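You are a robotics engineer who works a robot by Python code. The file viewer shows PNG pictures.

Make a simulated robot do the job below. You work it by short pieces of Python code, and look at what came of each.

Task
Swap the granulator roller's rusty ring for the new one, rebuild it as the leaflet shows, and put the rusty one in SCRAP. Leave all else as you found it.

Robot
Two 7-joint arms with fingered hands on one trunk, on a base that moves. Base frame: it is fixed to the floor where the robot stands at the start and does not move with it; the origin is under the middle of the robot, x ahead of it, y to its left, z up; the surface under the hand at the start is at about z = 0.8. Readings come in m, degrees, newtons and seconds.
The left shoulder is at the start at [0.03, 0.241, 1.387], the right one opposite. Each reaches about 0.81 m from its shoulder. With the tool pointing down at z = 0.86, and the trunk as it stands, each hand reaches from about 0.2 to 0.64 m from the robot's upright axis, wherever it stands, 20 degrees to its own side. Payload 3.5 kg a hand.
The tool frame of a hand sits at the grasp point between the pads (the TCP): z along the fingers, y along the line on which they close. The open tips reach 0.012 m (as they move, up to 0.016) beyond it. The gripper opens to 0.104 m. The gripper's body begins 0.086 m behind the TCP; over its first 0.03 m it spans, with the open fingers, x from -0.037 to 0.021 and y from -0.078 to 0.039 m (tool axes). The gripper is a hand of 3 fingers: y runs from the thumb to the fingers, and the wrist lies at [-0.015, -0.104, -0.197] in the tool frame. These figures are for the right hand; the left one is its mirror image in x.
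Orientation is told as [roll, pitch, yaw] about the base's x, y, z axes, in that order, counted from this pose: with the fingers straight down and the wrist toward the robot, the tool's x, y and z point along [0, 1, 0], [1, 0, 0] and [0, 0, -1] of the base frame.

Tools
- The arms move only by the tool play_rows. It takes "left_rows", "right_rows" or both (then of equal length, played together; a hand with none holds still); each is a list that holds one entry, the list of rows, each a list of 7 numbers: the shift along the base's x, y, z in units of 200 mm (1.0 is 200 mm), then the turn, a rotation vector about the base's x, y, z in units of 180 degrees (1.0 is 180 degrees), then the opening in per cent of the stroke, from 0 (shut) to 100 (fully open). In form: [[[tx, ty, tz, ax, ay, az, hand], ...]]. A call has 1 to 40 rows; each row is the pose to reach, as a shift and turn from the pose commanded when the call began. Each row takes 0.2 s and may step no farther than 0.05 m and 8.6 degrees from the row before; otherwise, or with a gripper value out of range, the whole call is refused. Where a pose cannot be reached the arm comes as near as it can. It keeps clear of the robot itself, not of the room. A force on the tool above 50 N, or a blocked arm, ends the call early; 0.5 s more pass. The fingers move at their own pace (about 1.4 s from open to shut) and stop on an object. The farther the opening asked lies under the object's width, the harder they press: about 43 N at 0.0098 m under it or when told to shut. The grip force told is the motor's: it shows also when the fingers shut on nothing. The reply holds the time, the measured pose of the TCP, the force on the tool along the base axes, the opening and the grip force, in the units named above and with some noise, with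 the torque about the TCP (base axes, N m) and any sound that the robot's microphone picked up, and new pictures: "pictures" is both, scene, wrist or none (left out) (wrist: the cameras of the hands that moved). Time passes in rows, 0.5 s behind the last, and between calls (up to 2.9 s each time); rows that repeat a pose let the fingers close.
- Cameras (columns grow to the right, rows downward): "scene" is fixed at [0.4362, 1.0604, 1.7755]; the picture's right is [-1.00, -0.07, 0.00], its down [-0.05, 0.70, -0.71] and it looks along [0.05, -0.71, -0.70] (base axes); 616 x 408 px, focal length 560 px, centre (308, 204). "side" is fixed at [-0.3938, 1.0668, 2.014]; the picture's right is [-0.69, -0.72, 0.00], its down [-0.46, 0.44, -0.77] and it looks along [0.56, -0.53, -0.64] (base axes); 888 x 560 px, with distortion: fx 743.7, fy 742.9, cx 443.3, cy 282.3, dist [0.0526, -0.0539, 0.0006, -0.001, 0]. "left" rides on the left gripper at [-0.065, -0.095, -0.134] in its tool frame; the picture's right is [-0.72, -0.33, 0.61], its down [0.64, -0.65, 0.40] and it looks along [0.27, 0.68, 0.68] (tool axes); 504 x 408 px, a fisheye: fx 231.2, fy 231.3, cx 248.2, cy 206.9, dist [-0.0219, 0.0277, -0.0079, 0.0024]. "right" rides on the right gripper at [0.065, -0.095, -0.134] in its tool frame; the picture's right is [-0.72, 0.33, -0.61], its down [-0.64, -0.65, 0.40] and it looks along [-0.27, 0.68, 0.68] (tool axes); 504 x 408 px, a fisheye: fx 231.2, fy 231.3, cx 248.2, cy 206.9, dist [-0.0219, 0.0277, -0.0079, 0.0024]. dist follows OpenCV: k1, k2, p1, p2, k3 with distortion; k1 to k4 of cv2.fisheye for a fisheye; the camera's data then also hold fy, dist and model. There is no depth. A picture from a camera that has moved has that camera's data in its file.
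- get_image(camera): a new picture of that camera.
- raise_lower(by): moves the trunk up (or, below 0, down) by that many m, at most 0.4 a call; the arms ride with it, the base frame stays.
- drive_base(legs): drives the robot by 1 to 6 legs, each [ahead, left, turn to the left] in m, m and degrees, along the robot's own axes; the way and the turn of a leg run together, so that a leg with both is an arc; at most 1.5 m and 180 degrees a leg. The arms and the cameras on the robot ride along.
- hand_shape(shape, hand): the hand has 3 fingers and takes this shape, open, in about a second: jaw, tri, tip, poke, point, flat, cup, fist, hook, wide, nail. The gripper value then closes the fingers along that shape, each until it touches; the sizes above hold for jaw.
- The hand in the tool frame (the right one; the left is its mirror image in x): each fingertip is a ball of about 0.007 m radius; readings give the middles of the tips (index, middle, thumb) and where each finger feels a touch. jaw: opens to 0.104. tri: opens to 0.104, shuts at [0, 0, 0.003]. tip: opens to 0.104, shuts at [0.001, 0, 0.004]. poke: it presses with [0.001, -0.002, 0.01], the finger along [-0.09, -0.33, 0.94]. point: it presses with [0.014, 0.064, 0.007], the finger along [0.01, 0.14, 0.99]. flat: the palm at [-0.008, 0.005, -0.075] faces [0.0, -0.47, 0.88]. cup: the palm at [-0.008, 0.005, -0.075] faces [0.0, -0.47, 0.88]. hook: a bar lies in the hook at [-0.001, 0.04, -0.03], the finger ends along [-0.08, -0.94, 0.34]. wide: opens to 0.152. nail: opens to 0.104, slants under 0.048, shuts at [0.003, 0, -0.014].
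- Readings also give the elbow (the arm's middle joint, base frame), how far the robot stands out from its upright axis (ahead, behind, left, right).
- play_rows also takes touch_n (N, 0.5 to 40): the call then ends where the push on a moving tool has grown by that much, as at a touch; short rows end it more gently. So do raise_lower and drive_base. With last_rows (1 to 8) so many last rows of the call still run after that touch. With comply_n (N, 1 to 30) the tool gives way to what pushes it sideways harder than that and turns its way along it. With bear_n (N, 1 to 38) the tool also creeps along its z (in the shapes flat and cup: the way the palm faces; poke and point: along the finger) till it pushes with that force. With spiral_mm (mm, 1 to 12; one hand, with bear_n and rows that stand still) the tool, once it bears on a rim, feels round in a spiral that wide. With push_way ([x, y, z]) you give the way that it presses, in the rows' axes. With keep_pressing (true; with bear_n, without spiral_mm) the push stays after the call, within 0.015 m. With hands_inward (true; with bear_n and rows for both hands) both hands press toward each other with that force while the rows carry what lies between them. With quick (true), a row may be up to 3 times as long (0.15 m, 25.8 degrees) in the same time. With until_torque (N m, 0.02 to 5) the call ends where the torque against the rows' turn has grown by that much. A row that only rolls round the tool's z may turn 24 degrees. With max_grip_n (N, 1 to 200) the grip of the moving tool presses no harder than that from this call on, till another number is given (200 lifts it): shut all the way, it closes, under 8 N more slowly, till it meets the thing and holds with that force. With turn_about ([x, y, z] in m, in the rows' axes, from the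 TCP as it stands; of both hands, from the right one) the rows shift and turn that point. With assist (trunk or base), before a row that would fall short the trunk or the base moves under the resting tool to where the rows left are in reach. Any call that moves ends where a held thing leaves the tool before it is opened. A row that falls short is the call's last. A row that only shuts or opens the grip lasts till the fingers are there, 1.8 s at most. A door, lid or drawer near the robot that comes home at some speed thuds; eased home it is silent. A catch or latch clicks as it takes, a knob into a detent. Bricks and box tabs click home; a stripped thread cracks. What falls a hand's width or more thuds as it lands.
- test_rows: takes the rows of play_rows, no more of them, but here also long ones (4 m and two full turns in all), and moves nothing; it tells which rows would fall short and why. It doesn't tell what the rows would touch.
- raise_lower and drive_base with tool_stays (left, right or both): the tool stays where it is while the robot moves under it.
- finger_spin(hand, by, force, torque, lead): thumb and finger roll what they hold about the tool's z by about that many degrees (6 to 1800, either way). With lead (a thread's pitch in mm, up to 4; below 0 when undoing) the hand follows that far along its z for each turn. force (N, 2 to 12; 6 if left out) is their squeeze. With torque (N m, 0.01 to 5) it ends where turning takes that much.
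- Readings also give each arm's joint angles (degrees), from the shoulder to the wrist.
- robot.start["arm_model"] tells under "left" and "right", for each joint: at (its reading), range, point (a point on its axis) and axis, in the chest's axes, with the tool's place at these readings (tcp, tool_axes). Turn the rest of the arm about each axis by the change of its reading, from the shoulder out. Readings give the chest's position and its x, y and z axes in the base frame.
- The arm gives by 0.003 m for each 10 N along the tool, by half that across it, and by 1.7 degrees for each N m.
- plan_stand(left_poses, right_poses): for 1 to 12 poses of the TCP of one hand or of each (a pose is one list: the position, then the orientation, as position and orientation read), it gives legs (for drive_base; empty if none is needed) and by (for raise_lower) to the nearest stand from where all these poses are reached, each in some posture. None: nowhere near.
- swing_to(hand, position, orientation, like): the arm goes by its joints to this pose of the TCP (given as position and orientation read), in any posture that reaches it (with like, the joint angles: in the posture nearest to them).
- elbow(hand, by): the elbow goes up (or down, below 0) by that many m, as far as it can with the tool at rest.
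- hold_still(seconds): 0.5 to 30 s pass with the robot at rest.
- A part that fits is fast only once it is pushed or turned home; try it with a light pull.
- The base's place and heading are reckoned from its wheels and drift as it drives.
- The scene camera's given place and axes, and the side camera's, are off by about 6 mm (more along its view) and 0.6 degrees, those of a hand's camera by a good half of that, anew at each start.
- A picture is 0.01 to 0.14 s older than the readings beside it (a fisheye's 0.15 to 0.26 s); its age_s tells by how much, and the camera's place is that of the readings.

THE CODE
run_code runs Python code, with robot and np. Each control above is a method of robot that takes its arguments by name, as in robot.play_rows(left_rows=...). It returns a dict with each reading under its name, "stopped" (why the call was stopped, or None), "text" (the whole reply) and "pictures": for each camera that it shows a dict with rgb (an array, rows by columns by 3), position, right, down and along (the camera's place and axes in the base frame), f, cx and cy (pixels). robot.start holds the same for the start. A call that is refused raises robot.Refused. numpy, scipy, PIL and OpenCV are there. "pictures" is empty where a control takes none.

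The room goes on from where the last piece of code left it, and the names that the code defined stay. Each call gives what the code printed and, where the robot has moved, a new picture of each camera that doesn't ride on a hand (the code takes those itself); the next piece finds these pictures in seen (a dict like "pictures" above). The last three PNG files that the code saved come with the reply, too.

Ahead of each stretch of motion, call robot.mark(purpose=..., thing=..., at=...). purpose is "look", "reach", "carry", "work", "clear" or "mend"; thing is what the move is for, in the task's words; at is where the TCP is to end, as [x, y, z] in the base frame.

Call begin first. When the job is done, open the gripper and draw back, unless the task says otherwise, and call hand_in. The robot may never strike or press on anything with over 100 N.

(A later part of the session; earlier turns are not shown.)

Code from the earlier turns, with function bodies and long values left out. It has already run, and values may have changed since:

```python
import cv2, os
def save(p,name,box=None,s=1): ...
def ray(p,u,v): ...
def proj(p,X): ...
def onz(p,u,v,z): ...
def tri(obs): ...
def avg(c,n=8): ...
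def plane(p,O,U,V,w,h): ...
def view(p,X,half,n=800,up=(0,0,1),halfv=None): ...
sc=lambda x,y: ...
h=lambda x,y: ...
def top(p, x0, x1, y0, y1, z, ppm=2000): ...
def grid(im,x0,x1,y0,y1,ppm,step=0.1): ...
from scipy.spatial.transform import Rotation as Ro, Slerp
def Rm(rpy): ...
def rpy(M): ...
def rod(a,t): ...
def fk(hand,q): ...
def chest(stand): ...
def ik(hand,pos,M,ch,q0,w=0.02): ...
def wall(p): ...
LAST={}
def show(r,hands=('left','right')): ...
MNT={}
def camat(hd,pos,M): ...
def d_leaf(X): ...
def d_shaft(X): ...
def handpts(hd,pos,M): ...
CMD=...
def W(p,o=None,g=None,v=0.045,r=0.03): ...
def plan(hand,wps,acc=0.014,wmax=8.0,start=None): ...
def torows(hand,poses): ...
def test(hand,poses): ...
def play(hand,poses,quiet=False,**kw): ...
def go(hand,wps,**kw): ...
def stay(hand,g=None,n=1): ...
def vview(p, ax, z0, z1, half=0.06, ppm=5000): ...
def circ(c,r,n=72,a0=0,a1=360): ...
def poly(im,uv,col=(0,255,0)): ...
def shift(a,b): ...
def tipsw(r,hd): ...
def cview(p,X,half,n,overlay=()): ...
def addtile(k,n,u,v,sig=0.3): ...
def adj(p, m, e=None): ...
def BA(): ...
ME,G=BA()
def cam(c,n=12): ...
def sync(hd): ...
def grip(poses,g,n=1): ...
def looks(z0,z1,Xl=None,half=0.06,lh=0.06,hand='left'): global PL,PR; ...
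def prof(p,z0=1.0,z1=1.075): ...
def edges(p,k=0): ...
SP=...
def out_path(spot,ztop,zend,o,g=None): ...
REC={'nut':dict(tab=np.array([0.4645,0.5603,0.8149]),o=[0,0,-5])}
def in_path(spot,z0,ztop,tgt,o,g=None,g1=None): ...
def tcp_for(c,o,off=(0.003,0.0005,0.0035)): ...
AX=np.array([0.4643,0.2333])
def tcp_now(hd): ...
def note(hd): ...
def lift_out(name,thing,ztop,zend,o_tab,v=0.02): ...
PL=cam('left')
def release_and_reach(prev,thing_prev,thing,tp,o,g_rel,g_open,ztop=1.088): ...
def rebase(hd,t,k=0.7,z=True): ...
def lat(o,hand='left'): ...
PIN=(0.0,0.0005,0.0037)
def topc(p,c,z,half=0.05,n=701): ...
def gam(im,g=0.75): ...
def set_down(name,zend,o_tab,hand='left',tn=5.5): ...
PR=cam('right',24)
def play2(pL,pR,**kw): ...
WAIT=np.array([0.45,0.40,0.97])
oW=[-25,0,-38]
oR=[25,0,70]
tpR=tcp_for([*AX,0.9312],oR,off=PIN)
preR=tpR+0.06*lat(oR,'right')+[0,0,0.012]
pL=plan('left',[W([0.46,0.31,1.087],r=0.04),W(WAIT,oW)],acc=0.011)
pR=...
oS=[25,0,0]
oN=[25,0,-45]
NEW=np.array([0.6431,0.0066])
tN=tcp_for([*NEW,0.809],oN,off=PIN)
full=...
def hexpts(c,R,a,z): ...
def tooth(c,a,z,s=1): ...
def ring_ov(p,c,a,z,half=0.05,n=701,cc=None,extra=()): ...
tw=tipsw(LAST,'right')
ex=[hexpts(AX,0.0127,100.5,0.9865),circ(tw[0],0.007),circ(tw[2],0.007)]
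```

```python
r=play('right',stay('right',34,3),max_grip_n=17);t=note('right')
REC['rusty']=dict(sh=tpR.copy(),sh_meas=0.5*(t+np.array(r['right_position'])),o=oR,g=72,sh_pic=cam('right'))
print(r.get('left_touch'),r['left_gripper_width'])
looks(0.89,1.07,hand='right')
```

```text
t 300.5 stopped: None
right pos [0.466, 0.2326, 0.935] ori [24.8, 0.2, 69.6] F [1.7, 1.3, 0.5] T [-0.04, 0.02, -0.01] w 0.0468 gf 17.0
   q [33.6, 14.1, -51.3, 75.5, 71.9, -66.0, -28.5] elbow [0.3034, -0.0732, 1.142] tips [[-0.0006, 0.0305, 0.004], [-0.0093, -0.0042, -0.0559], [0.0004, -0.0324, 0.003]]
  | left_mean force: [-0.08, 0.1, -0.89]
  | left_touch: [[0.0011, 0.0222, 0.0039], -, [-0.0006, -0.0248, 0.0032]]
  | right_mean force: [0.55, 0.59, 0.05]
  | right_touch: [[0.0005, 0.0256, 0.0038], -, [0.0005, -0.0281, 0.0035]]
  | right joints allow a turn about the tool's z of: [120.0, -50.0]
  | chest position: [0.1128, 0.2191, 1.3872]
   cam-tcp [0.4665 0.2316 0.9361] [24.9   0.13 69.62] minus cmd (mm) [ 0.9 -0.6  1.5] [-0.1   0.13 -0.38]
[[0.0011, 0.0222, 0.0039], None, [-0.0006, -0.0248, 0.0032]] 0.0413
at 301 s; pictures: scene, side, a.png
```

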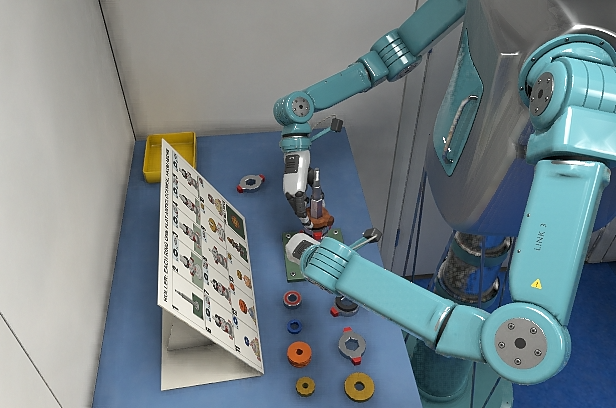

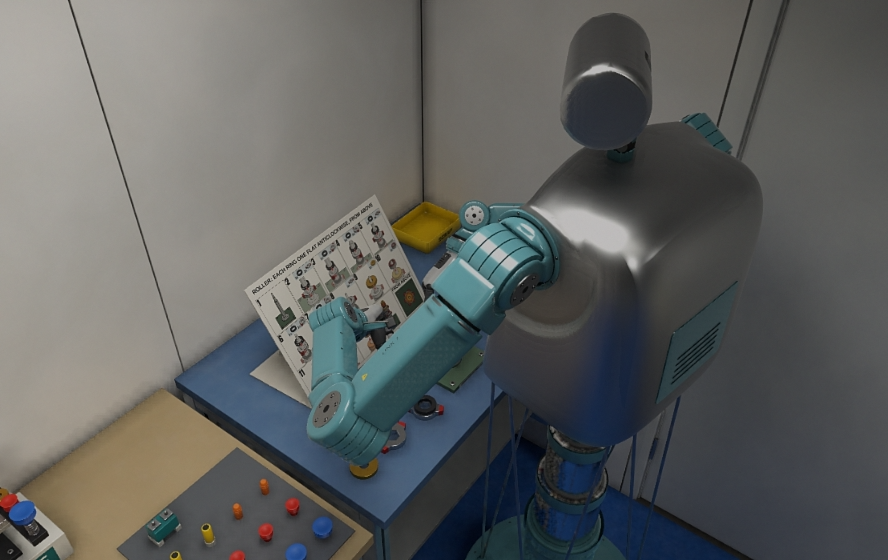

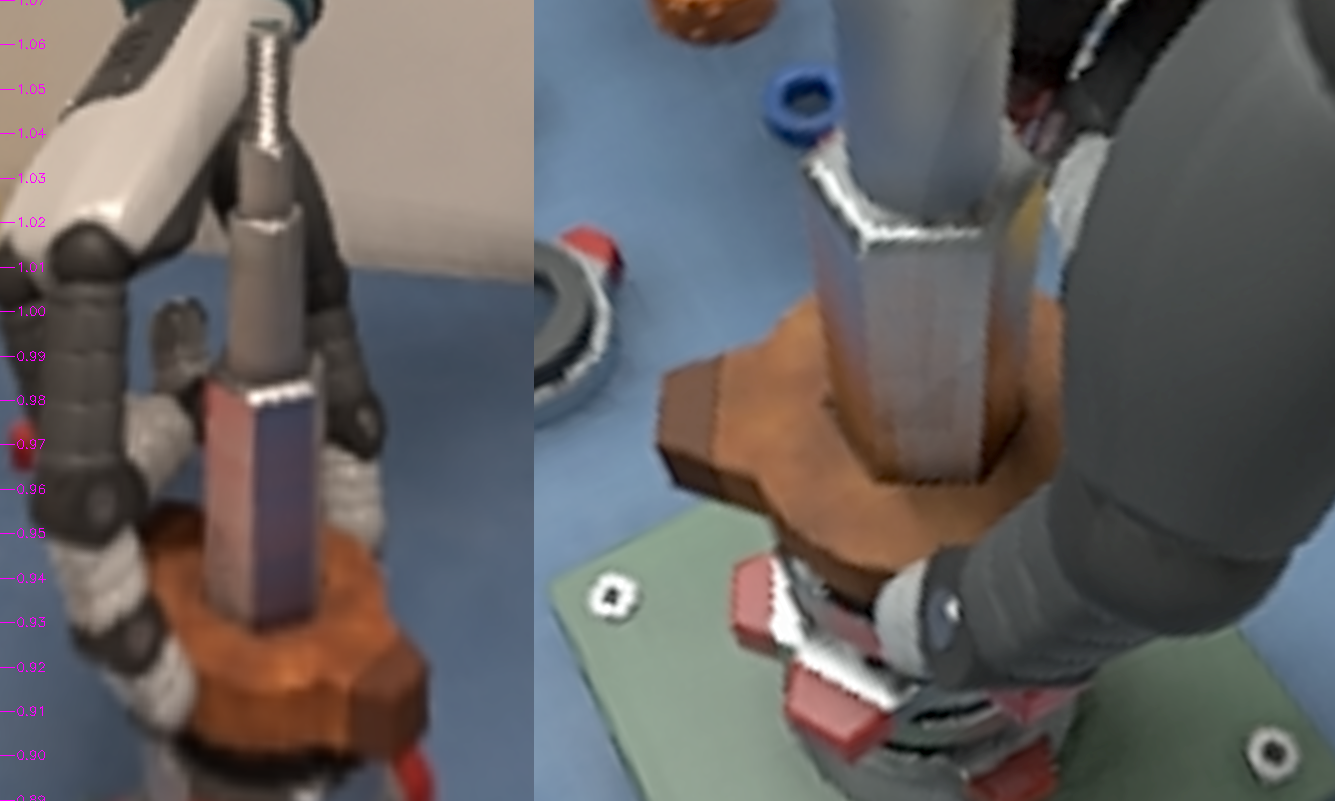

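```python
robot.mark(purpose='carry',thing='rusty ring',at=[*SP['rusty'],0.812])
r=go('right',[W(tpR+[0,0,0.012],v=0.004)],touch_n=10);note('right')
looks(0.89,1.07,hand='right')
```

```text
t 301.7 stopped: None
right pos [0.4666, 0.2319, 0.9472] ori [24.8, 0.2, 69.7] F [0.2, 0.0, -2.1] T [0.01, -0.02, 0.03] w 0.0468 gf 16.8
   q [33.9, 14.7, -51.1, 77.9, 71.7, -67.0, -26.4] elbow [0.3083, -0.0773, 1.1431] tips [[-0.0006, 0.0305, 0.004], [-0.0089, -0.003, -0.0584], [0.0002, -0.0325, 0.0029]]
  | left_touch: [[0.0009, 0.0223, 0.004], -, [-0.0005, -0.0256, 0.0026]]
  | right_touch: [[0.0003, 0.0262, 0.0043], -, [-0.0006, -0.0286, 0.0023]]
  | right joints allow a turn about the tool's z of: [160.0, -50.0]
  | chest position: [0.1128, 0.2189, 1.3872]
   cam-tcp [0.4667 0.2313 0.9481] [24.84  0.11 69.66] minus cmd (mm) [ 1.1 -0.9  1.5] [-0.16  0.11 -0.34]
at 302 s; pictures: scene, side, a.png
```

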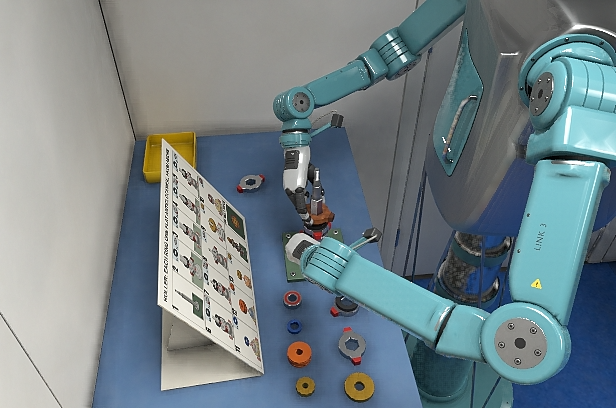

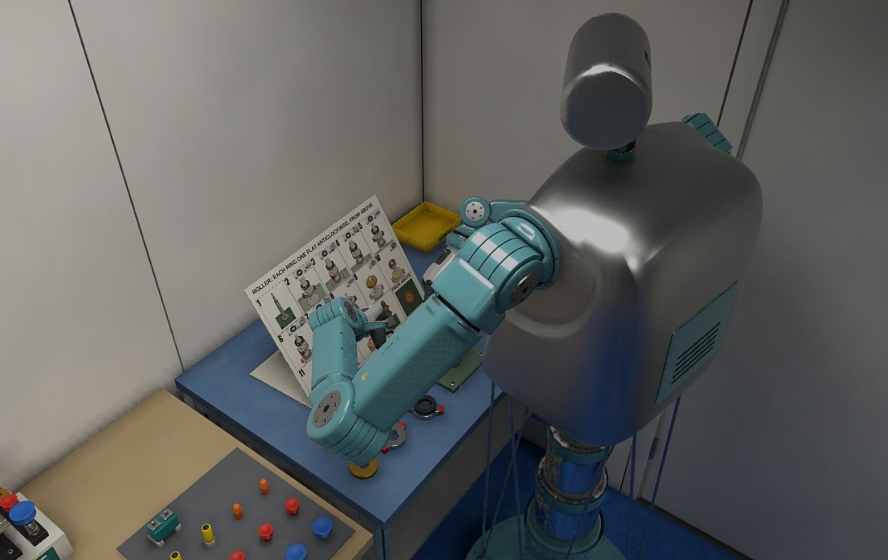

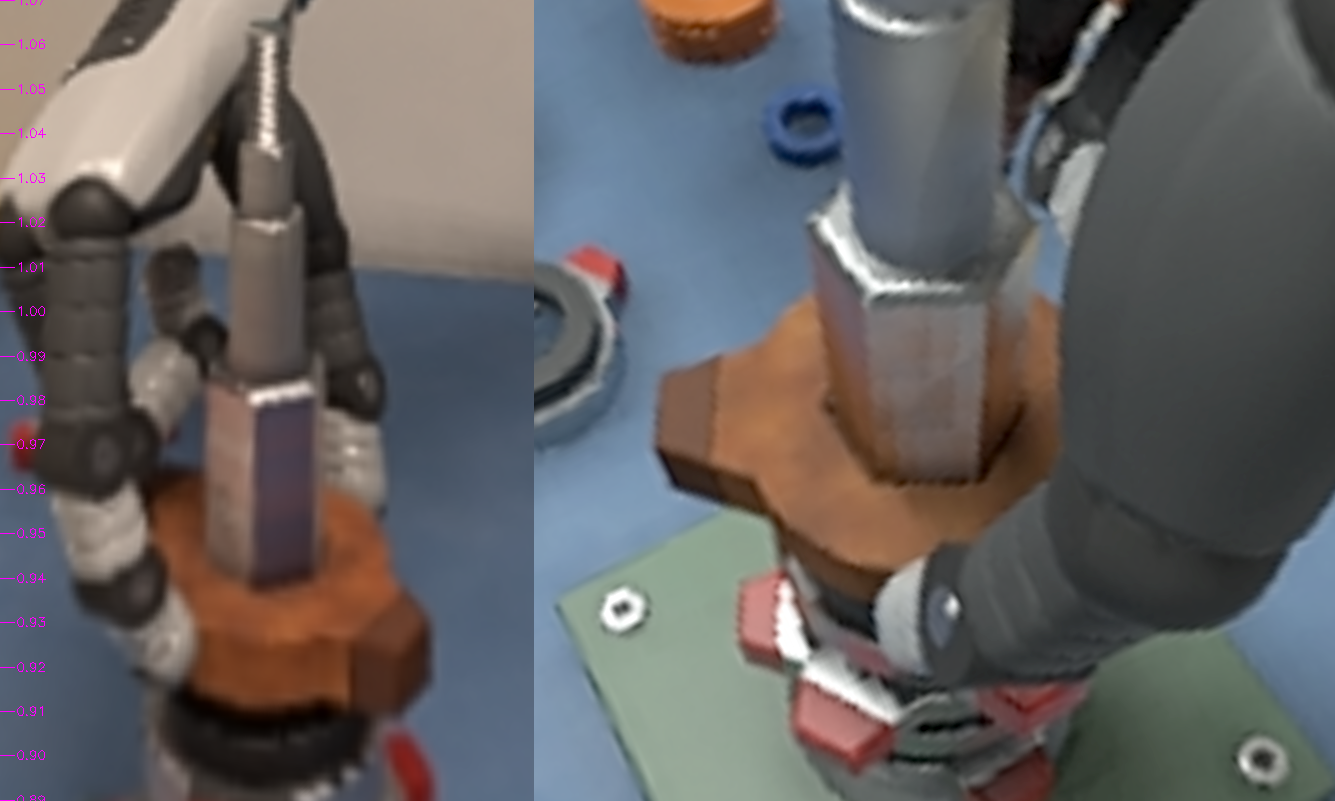

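```python
oS=[25,0,8];p=CMD['right'][0].copy()
wps=[W([p[0],p[1],1.0],v=0.014,r=0),W([p[0],p[1],1.092],v=0.025,r=0.008),W([0.49,0.155,1.094],r=0.04),W([*SP['rusty'],0.87],oS,r=0.035),W([*SP['rusty'],0.818],v=0.025)]
pl=plan('right',wps);test('right',pl)
r=play('right',pl);note('right');print('wall',wall(r['right_elbow']))
assert not r['stopped']
r=set_down('rusty',0.8125,oS,hand='right',tn=4.5)
PL=cam('left');PR=REC['rusty']['tab_pic']
save(np.hstack([cview(PR,LAST['right_position'],0.06,700)[0],cview(PL,LAST['left_position'],0.06,700)[0]]),'b.png')
save(vview(PL,AX,0.86,1.07,ppm=4500)[0],'a.png');print(r.get('left_touch'))
```

```text
22 rows: every row is in reach
right fingertips at the last pose, as now bent (base frame): [[0.565, 0.066, 0.814], [0.537, 0.027, 0.868], [0.503, 0.057, 0.815]]
t 306.6 stopped: None
right pos [0.5341, 0.0594, 0.8175] ori [25.2, 0.2, 7.8] F [0.0, 0.3, -2.7] T [-0.03, -0.02, -0.02] w 0.0457 gf 17.3
   q [12.2, 24.4, -34.3, 70.9, 50.9, -28.0, 6.7] elbow [0.2091, -0.1314, 1.1149] tips [[-0.0006, 0.0305, 0.004], [-0.0089, -0.003, -0.0584], [0.0002, -0.0325, 0.0029]]
  | left_touch: [[0.0003, 0.0225, 0.0042], -, [0.0002, -0.0251, 0.0029]]
  | right_touch: [[0.0014, 0.0261, 0.0046], -, [0.0017, -0.0269, 0.0031]]
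  | right joints allow a turn about the tool's z of: [80.0, 0.0]
  | chest position: [0.1125, 0.2186, 1.3891]
   cam-tcp [0.5349 0.0593 0.819 ] [25.21  0.15  7.71] minus cmd (mm) [-0.1 -0.7  1. ] [ 0.21  0.15 -0.29]
wall 0.2088458316
touch: True [0.5348, 0.0592, 0.8132] [-0.4, -0.1, -2.6] [0.0, -0.03, 0.03] 0.0457 [[0.0006, 0.027, 0.0034], None, [0.001, -0.0278, 0.0029]]
   cam-tcp [0.5351 0.0588 0.8157] [25.16  0.19  7.67] minus cmd (mm) [ 0.3 -0.4  2.5] [-0.04  0.09 -0.13]
[[0.0012, 0.0233, 0.0039], None, [-0.0006, -0.0249, 0.0032]]
at 308 s; pictures: scene, side, b.png, a.png
```

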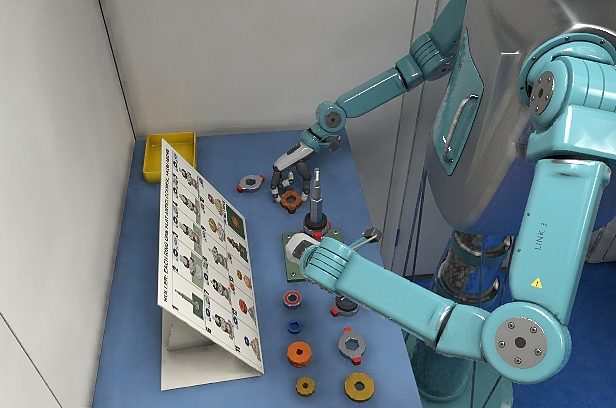

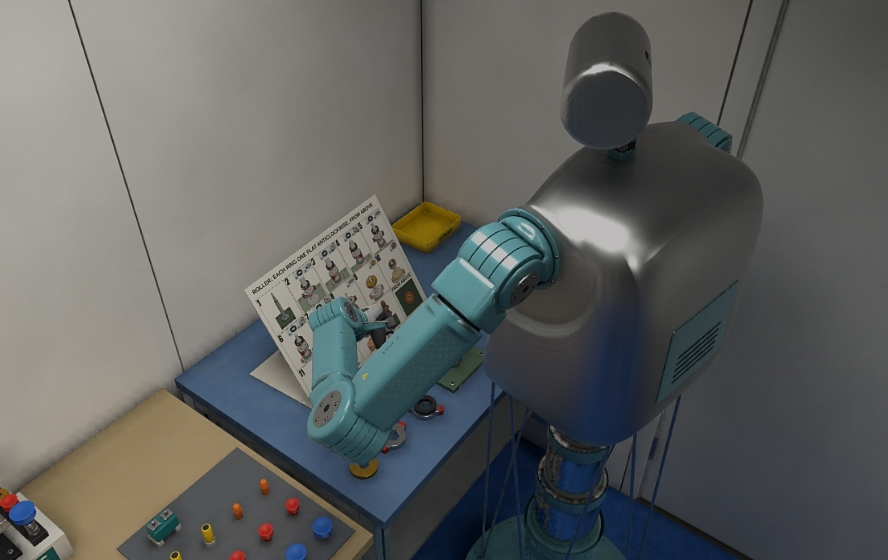

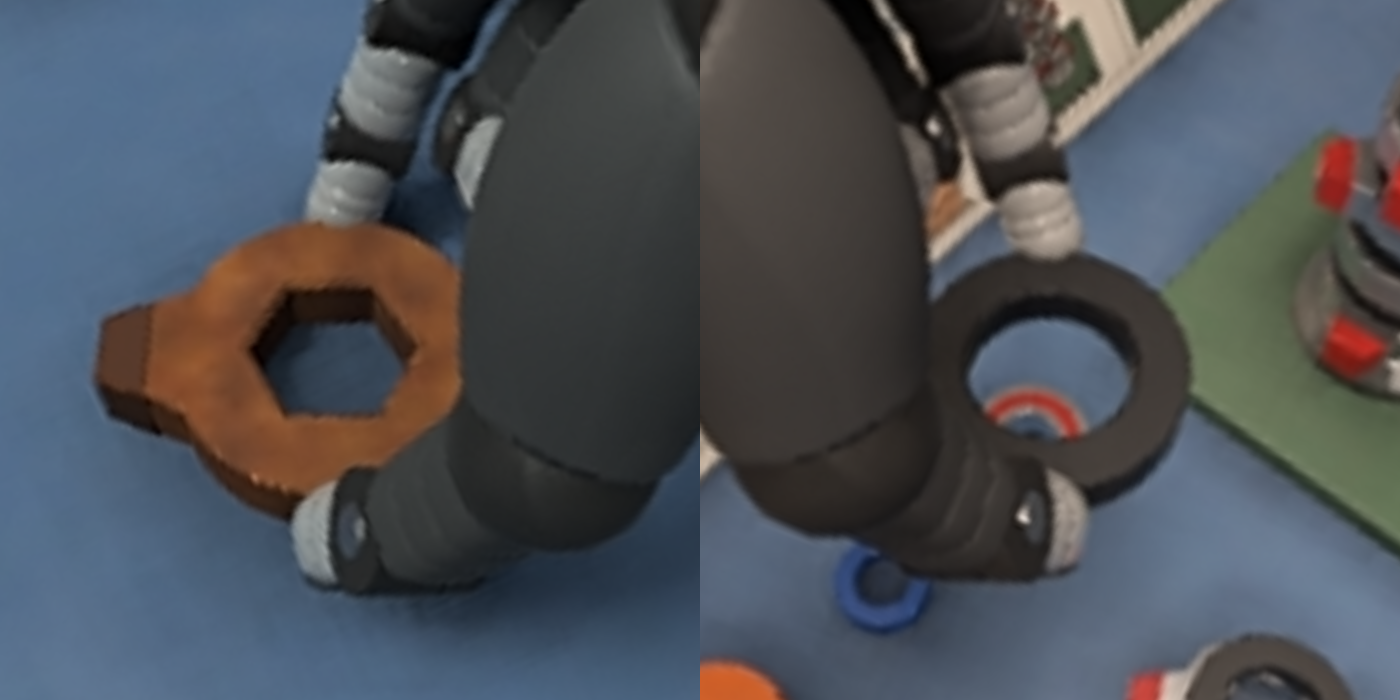

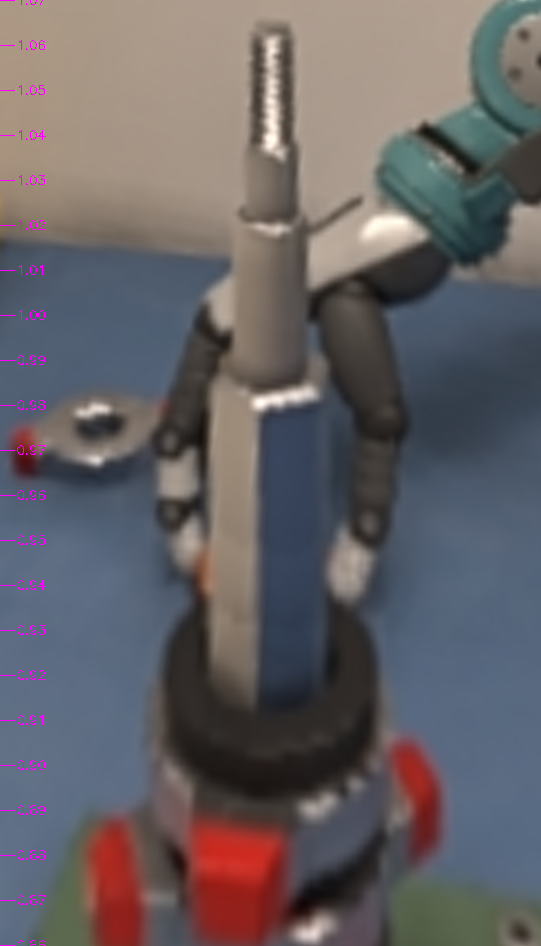

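```python
NEW=np.array([0.6434,0.0061]);oN=[25,0,-45];tN=tcp_for([*NEW,0.8098],oN,off=PIN)
s=CMD['right'][0].copy()
robot.mark(purpose='clear',thing='rusty ring',at=list(s+[0,0,0.04]))
play('right',stay('right',68,1),quiet=True);REC['rusty']['rel_pic']=cam('right')
robot.mark(purpose='reach',thing='new ring',at=list(tN))
pl=plan('right',[W(s+[0,0,0.04],r=0.02),W(tN+[0,0,0.04],oN,74,r=0.02),W(tN+[0,0,0.004],v=0.015,r=0),W(tN,v=0.002)]);pl=grip(pl,74,1)
test('right',pl)
r=play('right',pl);t=note('right');print('wall',wall(r['right_elbow']))
PR=cam('right');tw=tipsw(LAST,'right')
save(np.hstack([ring_ov(PR,NEW,41.2,0.8155,extra=[circ(tw[0],0.007),circ(tw[2],0.007)]),cview(PR,t,0.06,701)[0]]),'a.png')
```

```text
16 rows: every row is in reach
right fingertips at the last pose, as now bent (base frame): [[0.674, -0.024, 0.809], [0.62, -0.012, 0.851], [0.613, 0.038, 0.81]]
t 313.0 stopped: None
right pos [0.6413, 0.0051, 0.8136] ori [24.9, 0.3, -45.3] F [-0.2, -0.5, -0.4] T [-0.04, 0.02, -0.02] w 0.077 gf 0.0
   q [20.0, 3.9, -16.8, 52.7, -24.6, -34.5, 87.6] elbow [0.2557, -0.035, 1.1095] tips [[-0.0008, 0.045, 0.0034], [-0.0085, -0.0036, -0.0473], [0.0, -0.0457, 0.0029]]
  | left_touch: [[0.0008, 0.0227, 0.0047], -, [0.0004, -0.0255, 0.0029]]
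  | right joints allow a turn about the tool's z of: [50.0, -70.0]
  | chest position: [0.1123, 0.2186, 1.3888]
   cam-tcp [0.6411 0.0059 0.8134] [ 24.81   0.43 -45.41] minus cmd (mm) [-0.8  0.5  0.2] [-0.19  0.43 -0.41]
wall 0.2952223092
at 313 s; pictures: scene, side, a.png
```

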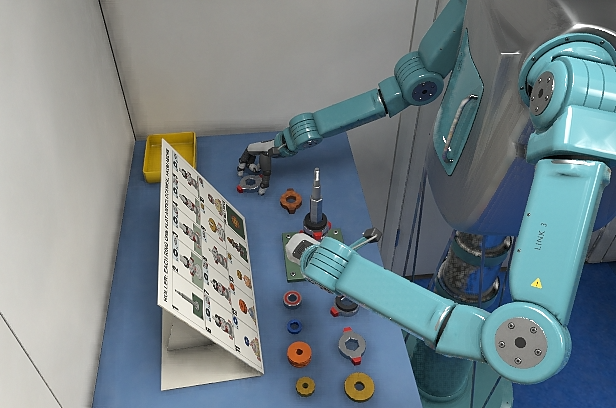

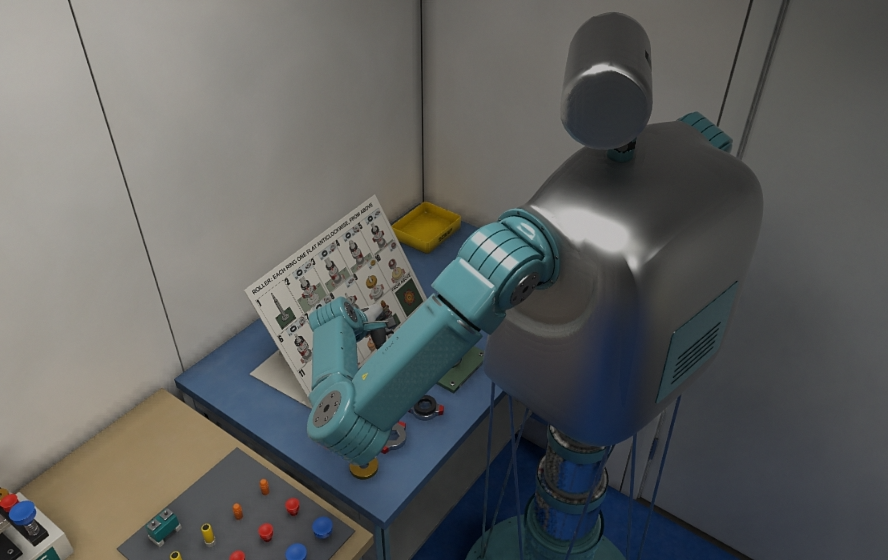

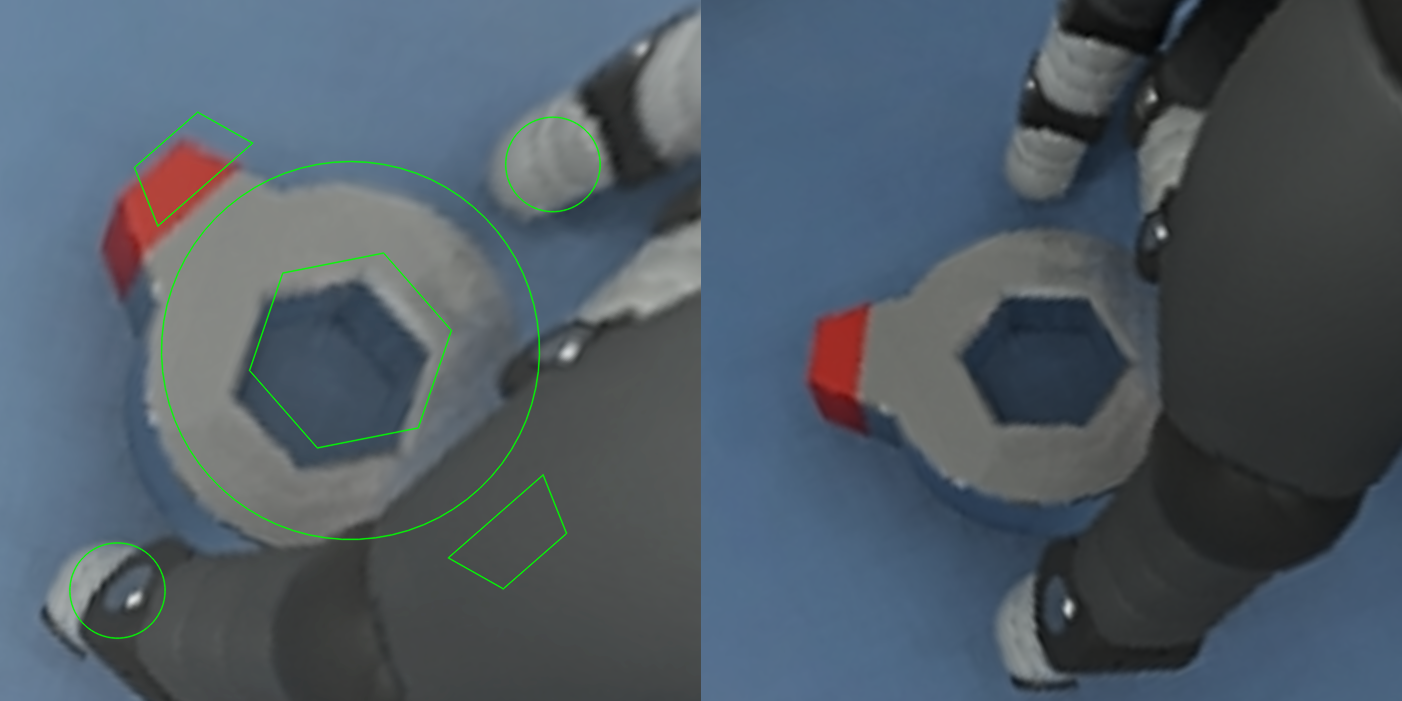

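```python
tN2=tN+[-0.0014,0.0003,-0.0005]
pl=grip(plan('right',[W(tN2,oN,66,v=0.003)]),34,3)
r=play('right',pl,max_grip_n=17);t=note('right')
REC['new']=dict(tab=tN2.copy(),tab_meas=t,tab_pic=cam('right'))
def handview(p,hd,o,z_off=0.003,half=0.045,n=631,ov=None):
    # top view in the hand's own yaw frame, centred on the TCP, at the height of the part's top face
    raw=p;Rc=np.array([p['right'],p['down'],p['along']]).T
    m=ME[hd];Rn=Rc@Ro.from_rotvec(m[3:]).as_matrix().T;pos=p['position']-Rn@m[:3]
    M=Rn@MNT[hd][1].T;t=pos-M@MNT[hd][0];yw=np.radians(rpy(Ro.from_matrix(M).as_matrix())[2])
    f=np.array([np.cos(yw),np.sin(yw),0]);l=np.array([-f[1],f[0],0]);c=t+[0,0,z_off]
    im=gam(plane(p,c+half*f+half*l,-2*half*l,-2*half*f,n,n));im=np.ascontiguousarray(im)
    k=(n-1)//2
    for d in range(-4,5):
        u=int(k+d*0.01*(n-1)/(2*half));cv2.line(im,(u,k-4),(u,k+4),(0,255,0),1);cv2.line(im,(k-4,u),(k+4,u),(0,255,0),1)
    return im
save(np.hstack([handview(REC['rusty']['sh_pic'],'right',oR),handview(REC['rusty']['tab_pic'],'right',oS),handview(REC['new']['tab_pic'],'right',oN)]),'a.png')
```

```text
t 315.1 stopped: None
right pos [0.6398, 0.0054, 0.813] ori [24.8, 0.4, -45.3] F [0.9, -0.1, 0.5] T [0.0, -0.02, 0.02] w 0.0462 gf 17.1
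   q [19.8, 3.9, -16.7, 52.7, -24.6, -34.4, 87.6] elbow [0.2557, -0.035, 1.1095] tips [[-0.0005, 0.0302, 0.0035], [-0.0094, -0.0036, -0.0555], [0.0004, -0.0314, 0.003]]
  | left_mean force: [-0.17, 0.12, -0.7]
  | left_touch: [[0.0009, 0.023, 0.0036], -, [-0.0006, -0.0257, 0.0028]]
  | right_mean force: [0.12, -0.11, 0.57]
  | right_touch: [[0.0, 0.0271, 0.0036], -, [0.001, -0.0269, 0.003]]
  | right joints allow a turn about the tool's z of: [50.0, -70.0]
  | chest position: [0.1123, 0.2186, 1.3888]
   cam-tcp [0.6404 0.0052 0.8139] [ 24.96   0.51 -45.29] minus cmd (mm) [-0.2 -0.5  1.3] [-0.04  0.51 -0.29]
at 315 s; pictures: scene, side, a.png
```

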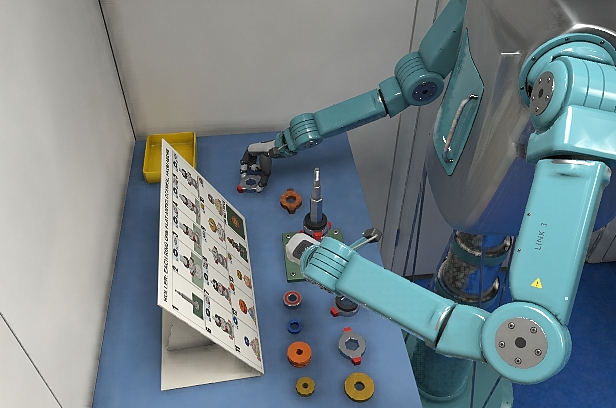

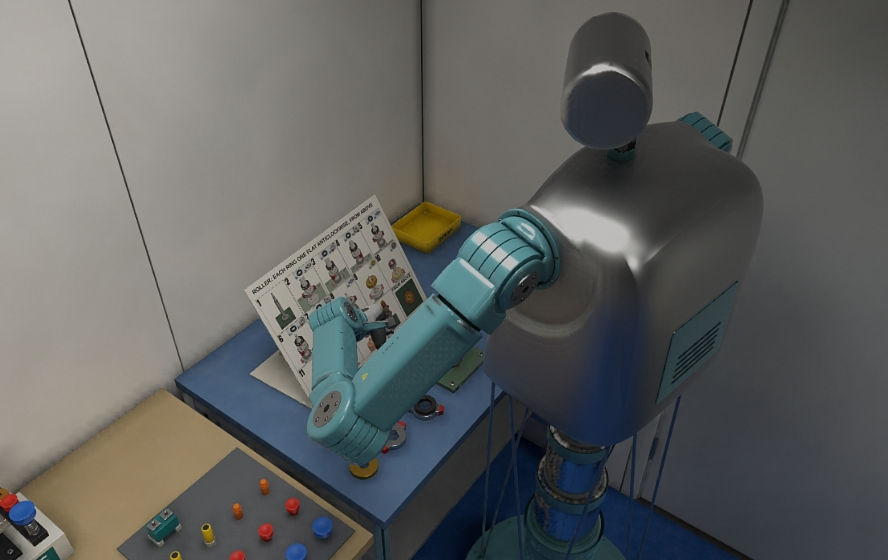

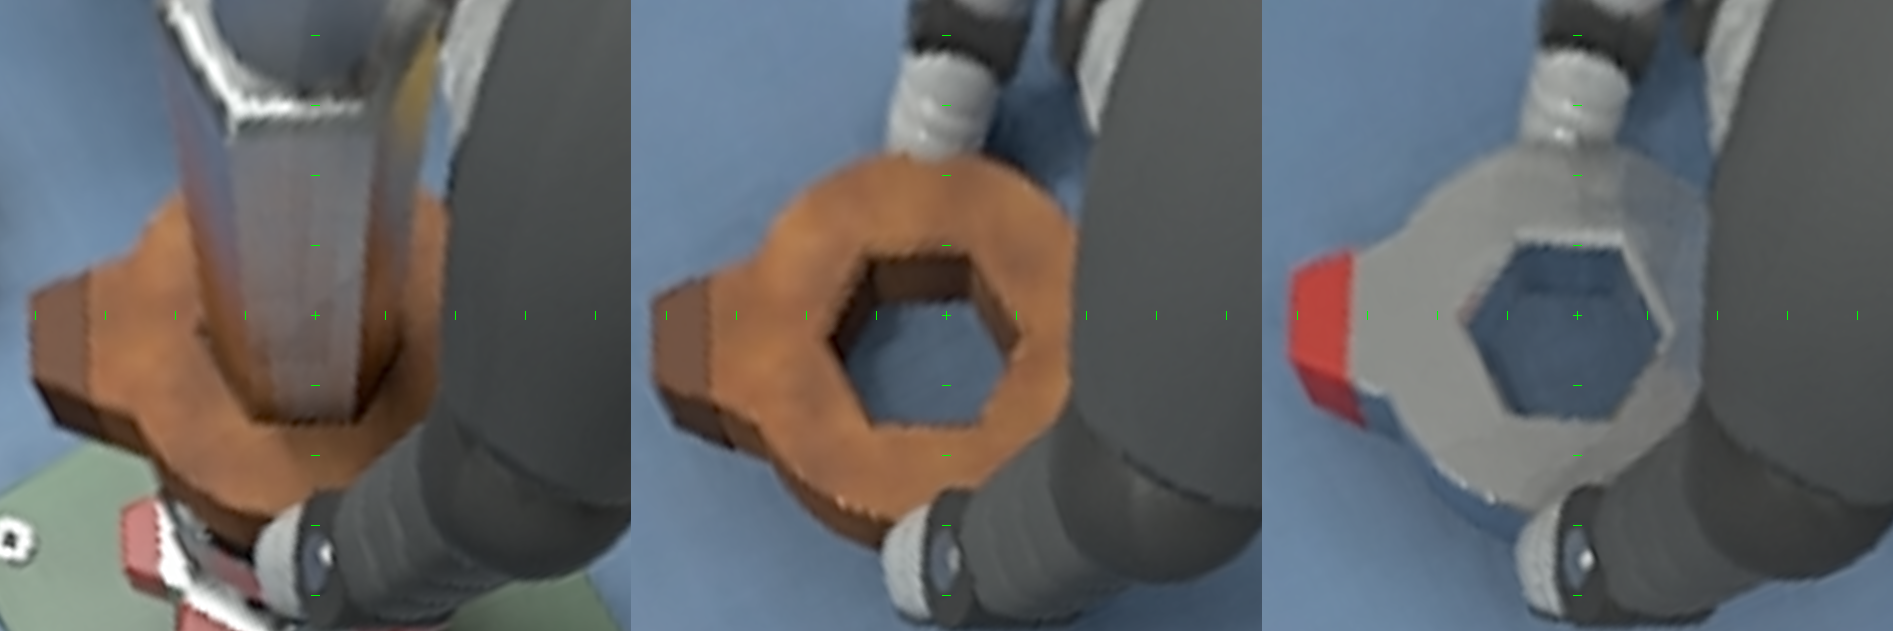

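```python
oI=[25,0,73.6];tI=tcp_for([*AX,0.9312],oI,off=PIN)
s=CMD['right'][0].copy()
robot.mark(purpose='carry',thing='new ring',at=list(tI))
wps=[W(s+[0,0,0.035],v=0.02,r=0.02),W([0.50,0.15,1.09],[25,0,64],r=0.04),W([*tI[:2],1.093],oI,v=0.025,r=0.008),W([*tI[:2],1.008],v=0.02,r=0),W([*tI[:2],1.004],v=0.002)]
pl=plan('right',wps,acc=0.012);pl=grip(pl,pl[-1][2],1);test('right',pl)
print(np.array([np.r_[p_,rpy(M_)[2]] for p_,M_,g_ in pl]).round(3))
```

```text
29 rows: every row is in reach
right fingertips at the last pose, as now bent (base frame): [[0.473, 0.262, 1.0], [0.496, 0.219, 1.051], [0.455, 0.202, 1.001]]
[[  0.641   0.006   0.818 -45.   ]
 [  0.64    0.006   0.835 -45.   ]
 [  0.637   0.009   0.851 -43.417]
 [  0.632   0.015   0.863 -38.065]
 [  0.622   0.025   0.879 -30.737]
 [  0.612   0.035   0.897 -22.88 ]
 [  0.602   0.045   0.914 -15.023]
 [  0.592   0.056   0.932  -7.167]
 [  0.582   0.066   0.949   0.69 ]
 [  0.571   0.077   0.967   8.547]
 [  0.561   0.087   0.984  16.404]
 [  0.551   0.097   1.002  24.26 ]
 [  0.541   0.108   1.019  32.117]
 [  0.531   0.118   1.037  39.974]
 [  0.521   0.129   1.054  47.83 ]
 [  0.511   0.14    1.07   55.616]
 [  0.503   0.151   1.08   61.904]
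 [  0.494   0.166   1.088  65.647]
 [  0.484   0.188   1.091  68.414]
 [  0.475   0.211   1.092  71.053]
 [  0.466   0.231   1.09   73.6  ]
 [  0.466   0.232   1.071  73.6  ]
 [  0.466   0.232   1.051  73.6  ]
 [  0.466   0.232   1.031  73.6  ]
 [  0.466   0.232   1.014  73.6  ]
 [  0.466   0.232   1.008  73.6  ]
 [  0.466   0.232   1.006  73.6  ]
 [  0.466   0.232   1.004  73.6  ]
 [  0.466   0.232   1.004  73.6  ]]
at 315 s; pictures: scene, side
```

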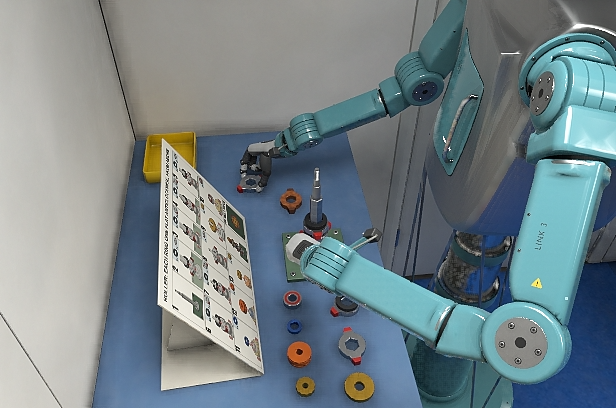

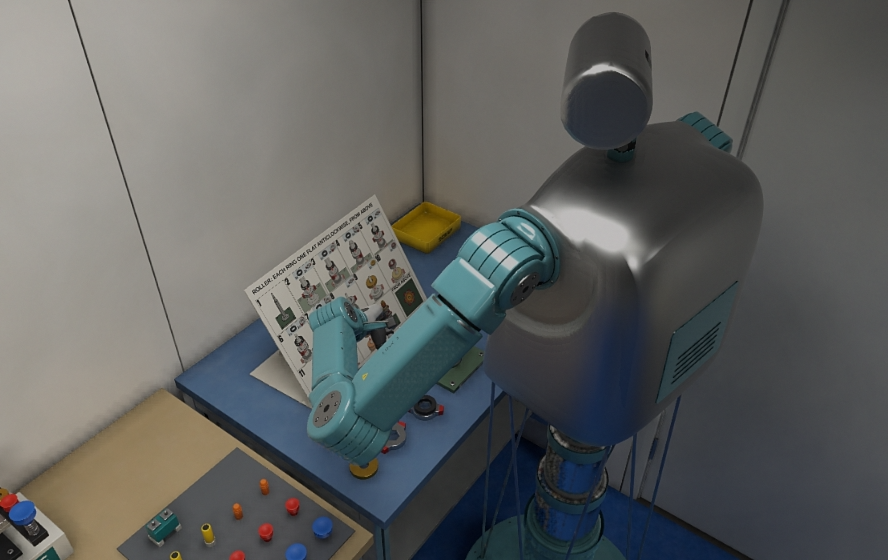

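```python
wps=[W(s+[0,0,0.035],v=0.02,r=0.02),W([0.50,0.15,1.09],[25,0,64],r=0.04),W([*tI[:2],1.09],oI,v=0.025,r=0.004),W([*tI[:2],1.084],v=0.003)]
pl=plan('right',wps,acc=0.012);pl=grip(pl,pl[-1][2],1)
r=play('right',pl);t=note('right');print('wall',wall(r['right_elbow']))
PL=cam('left');PR=cam('right')
save(np.hstack([vview(PL,AX,0.98,1.12,ppm=4500)[0][:631],handview(PR,'right',oI)]),'a.png')
```

```text
t 320.2 stopped: None
right pos [0.4643, 0.2323, 1.0835] ori [25.0, 0.0, 73.4] F [0.1, 0.3, -2.3] T [-0.01, 0.0, -0.02] w 0.0454 gf 17.5
   q [48.7, 21.1, -55.9, 94.5, 81.9, -74.3, -9.4] elbow [0.3552, -0.1102, 1.2019] tips [[-0.0005, 0.0302, 0.0035], [-0.0089, -0.0029, -0.058], [0.0004, -0.0314, 0.003]]
  | left_touch: [[0.0012, 0.0228, 0.0038], -, [0.0003, -0.0253, 0.0036]]
  | right_touch: [[0.0002, 0.0272, 0.005], -, [0.001, -0.0267, 0.0028]]
  | right joints allow a turn about the tool's z of: [190.0, -90.0]
  | chest position: [0.1124, 0.2186, 1.389]
   cam-tcp [0.465  0.2322 1.0844] [25.   -0.03 73.29] minus cmd (mm) [-0.6 -0.2  0.4] [-0.   -0.03 -0.31]
wall 0.20325719119999994
at 320 s; pictures: scene, side, a.png
```

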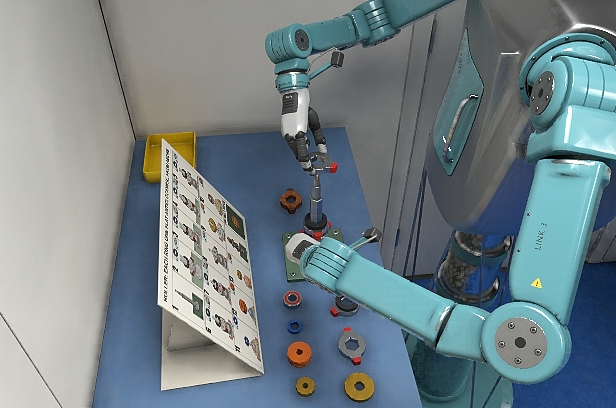

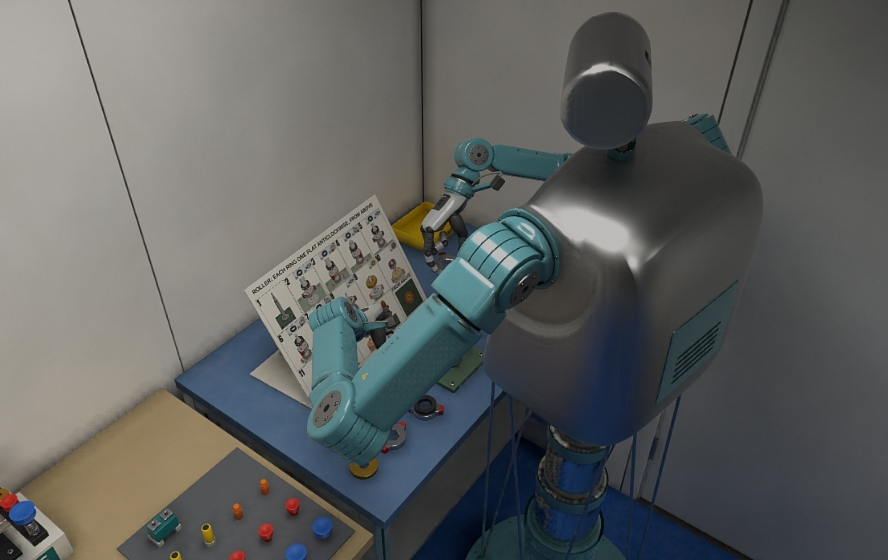

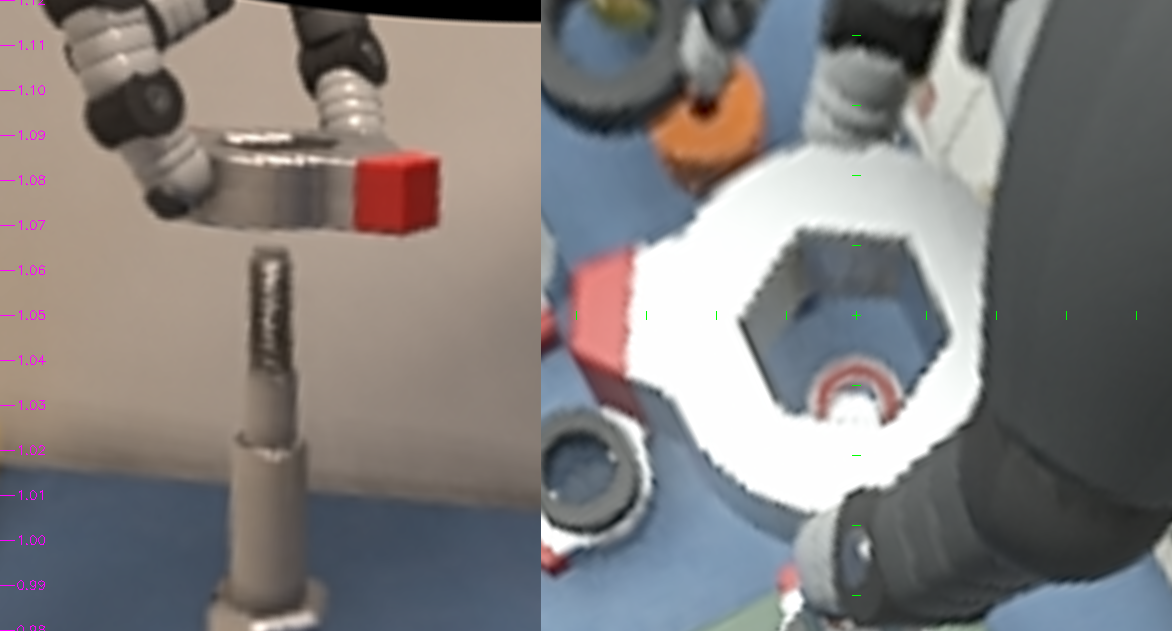

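```python
oI=[25,0,74.6];tI=tcp_for([*AX,0.9312],oI,off=PIN)+[0.001,0,0]
pl=plan('right',[W([*tI[:2],1.006],oI,v=0.02,r=0),W([*tI[:2],1.002],v=0.002)]);pl=grip(pl,pl[-1][2],1)
r=play('right',pl);t=note('right')
PL=cam('left');PR=cam('right')
save(np.hstack([vview(PL,AX,0.95,1.04,ppm=7000,half=0.05)[0][:631],handview(PR,'right',oI)]),'a.png')
```

```text
t 322.1 stopped: None
right pos [0.467, 0.2323, 1.0023] ori [25.1, 0.0, 74.3] F [0.8, 0.2, -2.9] T [0.0, 0.01, 0.02] w 0.0451 gf 17.2
   q [43.5, 18.9, -59.3, 83.5, 80.9, -67.9, -21.7] elbow [0.34, -0.0984, 1.18] tips [[-0.0005, 0.0302, 0.0035], [-0.0089, -0.0029, -0.058], [0.0004, -0.0314, 0.003]]
  | left_touch: [[0.0012, 0.0232, 0.004], -, [-0.0001, -0.0252, 0.003]]
  | right_touch: [[-0.0001, 0.0273, 0.0046], -, [-0.0003, -0.0272, 0.0016]]
  | right joints allow a turn about the tool's z of: [170.0, -60.0]
  | chest position: [0.1123, 0.2186, 1.3895]
   cam-tcp [0.4671 0.2323 1.0025] [25.16 -0.03 74.31] minus cmd (mm) [ 0.4 -0.1  0.5] [ 0.16 -0.03 -0.29]
at 322 s; pictures: scene, side, a.png
```

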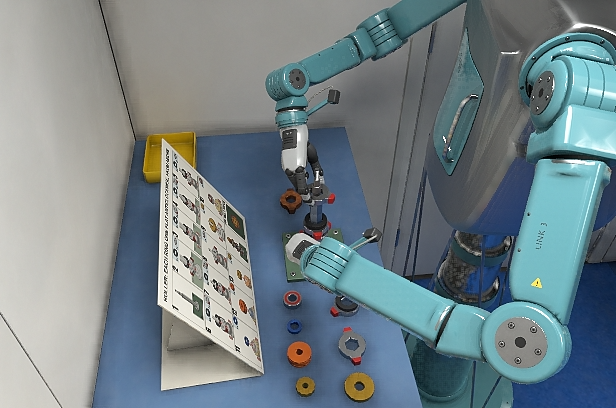

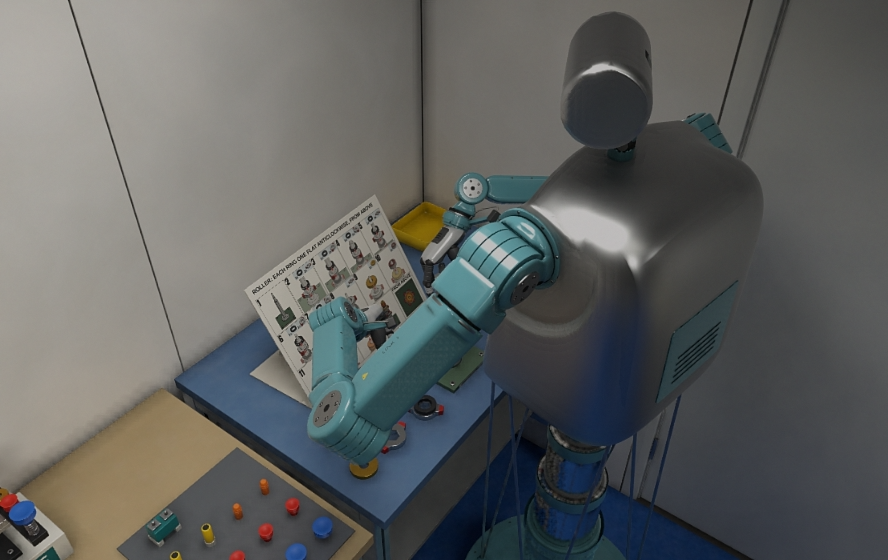

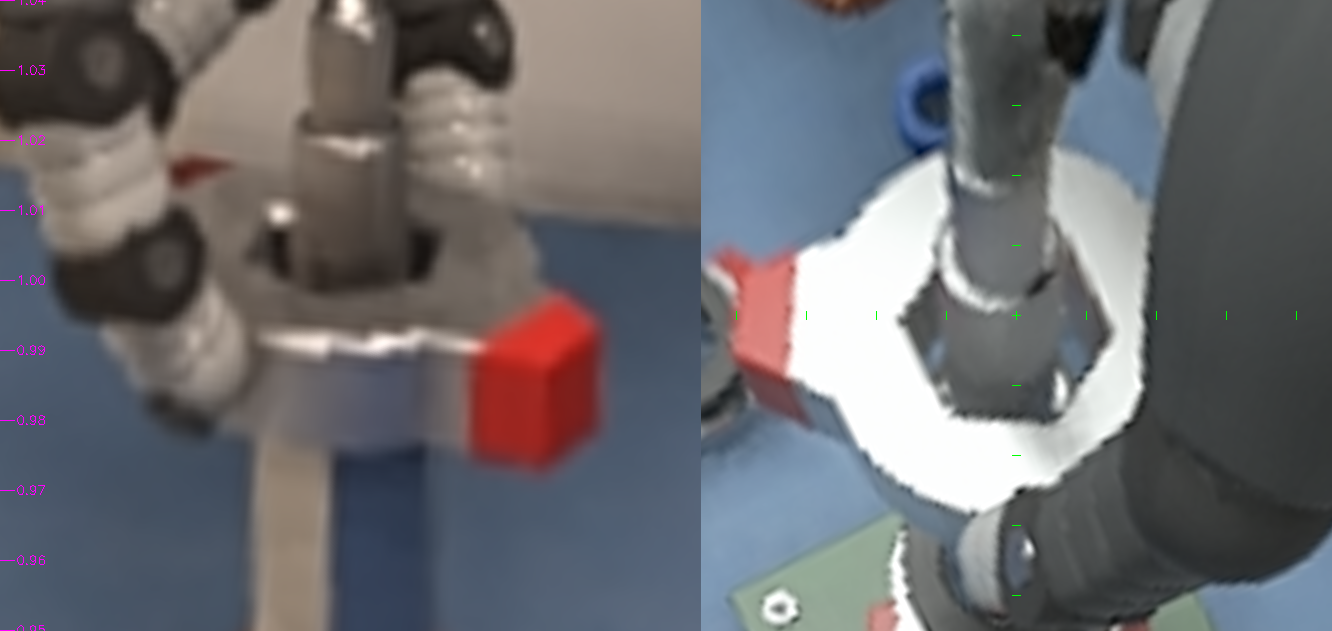

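```python
tI=tI+[-0.0007,0.0005,0]
robot.mark(purpose='work',thing='new ring',at=list(tI))
r=go('right',[W([*tI[:2],1.0005],v=0.002,r=0),W([*tI[:2],0.992],v=0.0025,r=0),W([*tI[:2],0.942],v=0.005,r=0),W([*tI[:2],0.930],v=0.0025)],touch_n=5);t=note('right')
PL=cam('left');PR=cam('right')
save(np.hstack([vview(PL,AX,0.86,1.0,ppm=4500,half=0.06)[0][:631],handview(PR,'right',oI)]),'a.png')
```

```text
t 326.7 stopped: stopped in row 20 (right hand): the force on the tool changed by as much as was asked; the commanded pose now lies on the row's line, as far along as the tool got
right pos [0.4669, 0.2337, 0.9345] ori [25.1, 0.0, 74.3] F [-0.5, 0.3, -1.6] T [0.01, -0.02, -0.01] w 0.0456 gf 16.8
   q [39.6, 15.0, -60.0, 71.3, 80.8, -63.4, -32.8] elbow [0.3271, -0.0767, 1.1634] tips [[-0.0005, 0.0302, 0.0035], [-0.0089, -0.0029, -0.058], [0.0004, -0.0314, 0.003]]
  | left_touch: [[0.0013, 0.0229, 0.004], -, [-0.0007, -0.0254, 0.0033]]
  | right_touch: [[-0.0005, 0.0263, 0.0036], -, [-0.0004, -0.0269, 0.0035]]
  | right joints allow a turn about the tool's z of: [140.0, -40.0]
  | chest position: [0.1122, 0.2186, 1.3895]
  | stopped in row 20 (right hand): the force on the tool changed by as much as was asked; the commanded pose now lies on the row's line, as far along as the tool got
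   cam-tcp [0.466  0.2319 0.9365] [25.13  0.08 74.29] minus cmd (mm) [-0.9 -1.8  2. ] [ 0.03  0.08 -0.01]
at 327 s; pictures: scene, side, a.png
```

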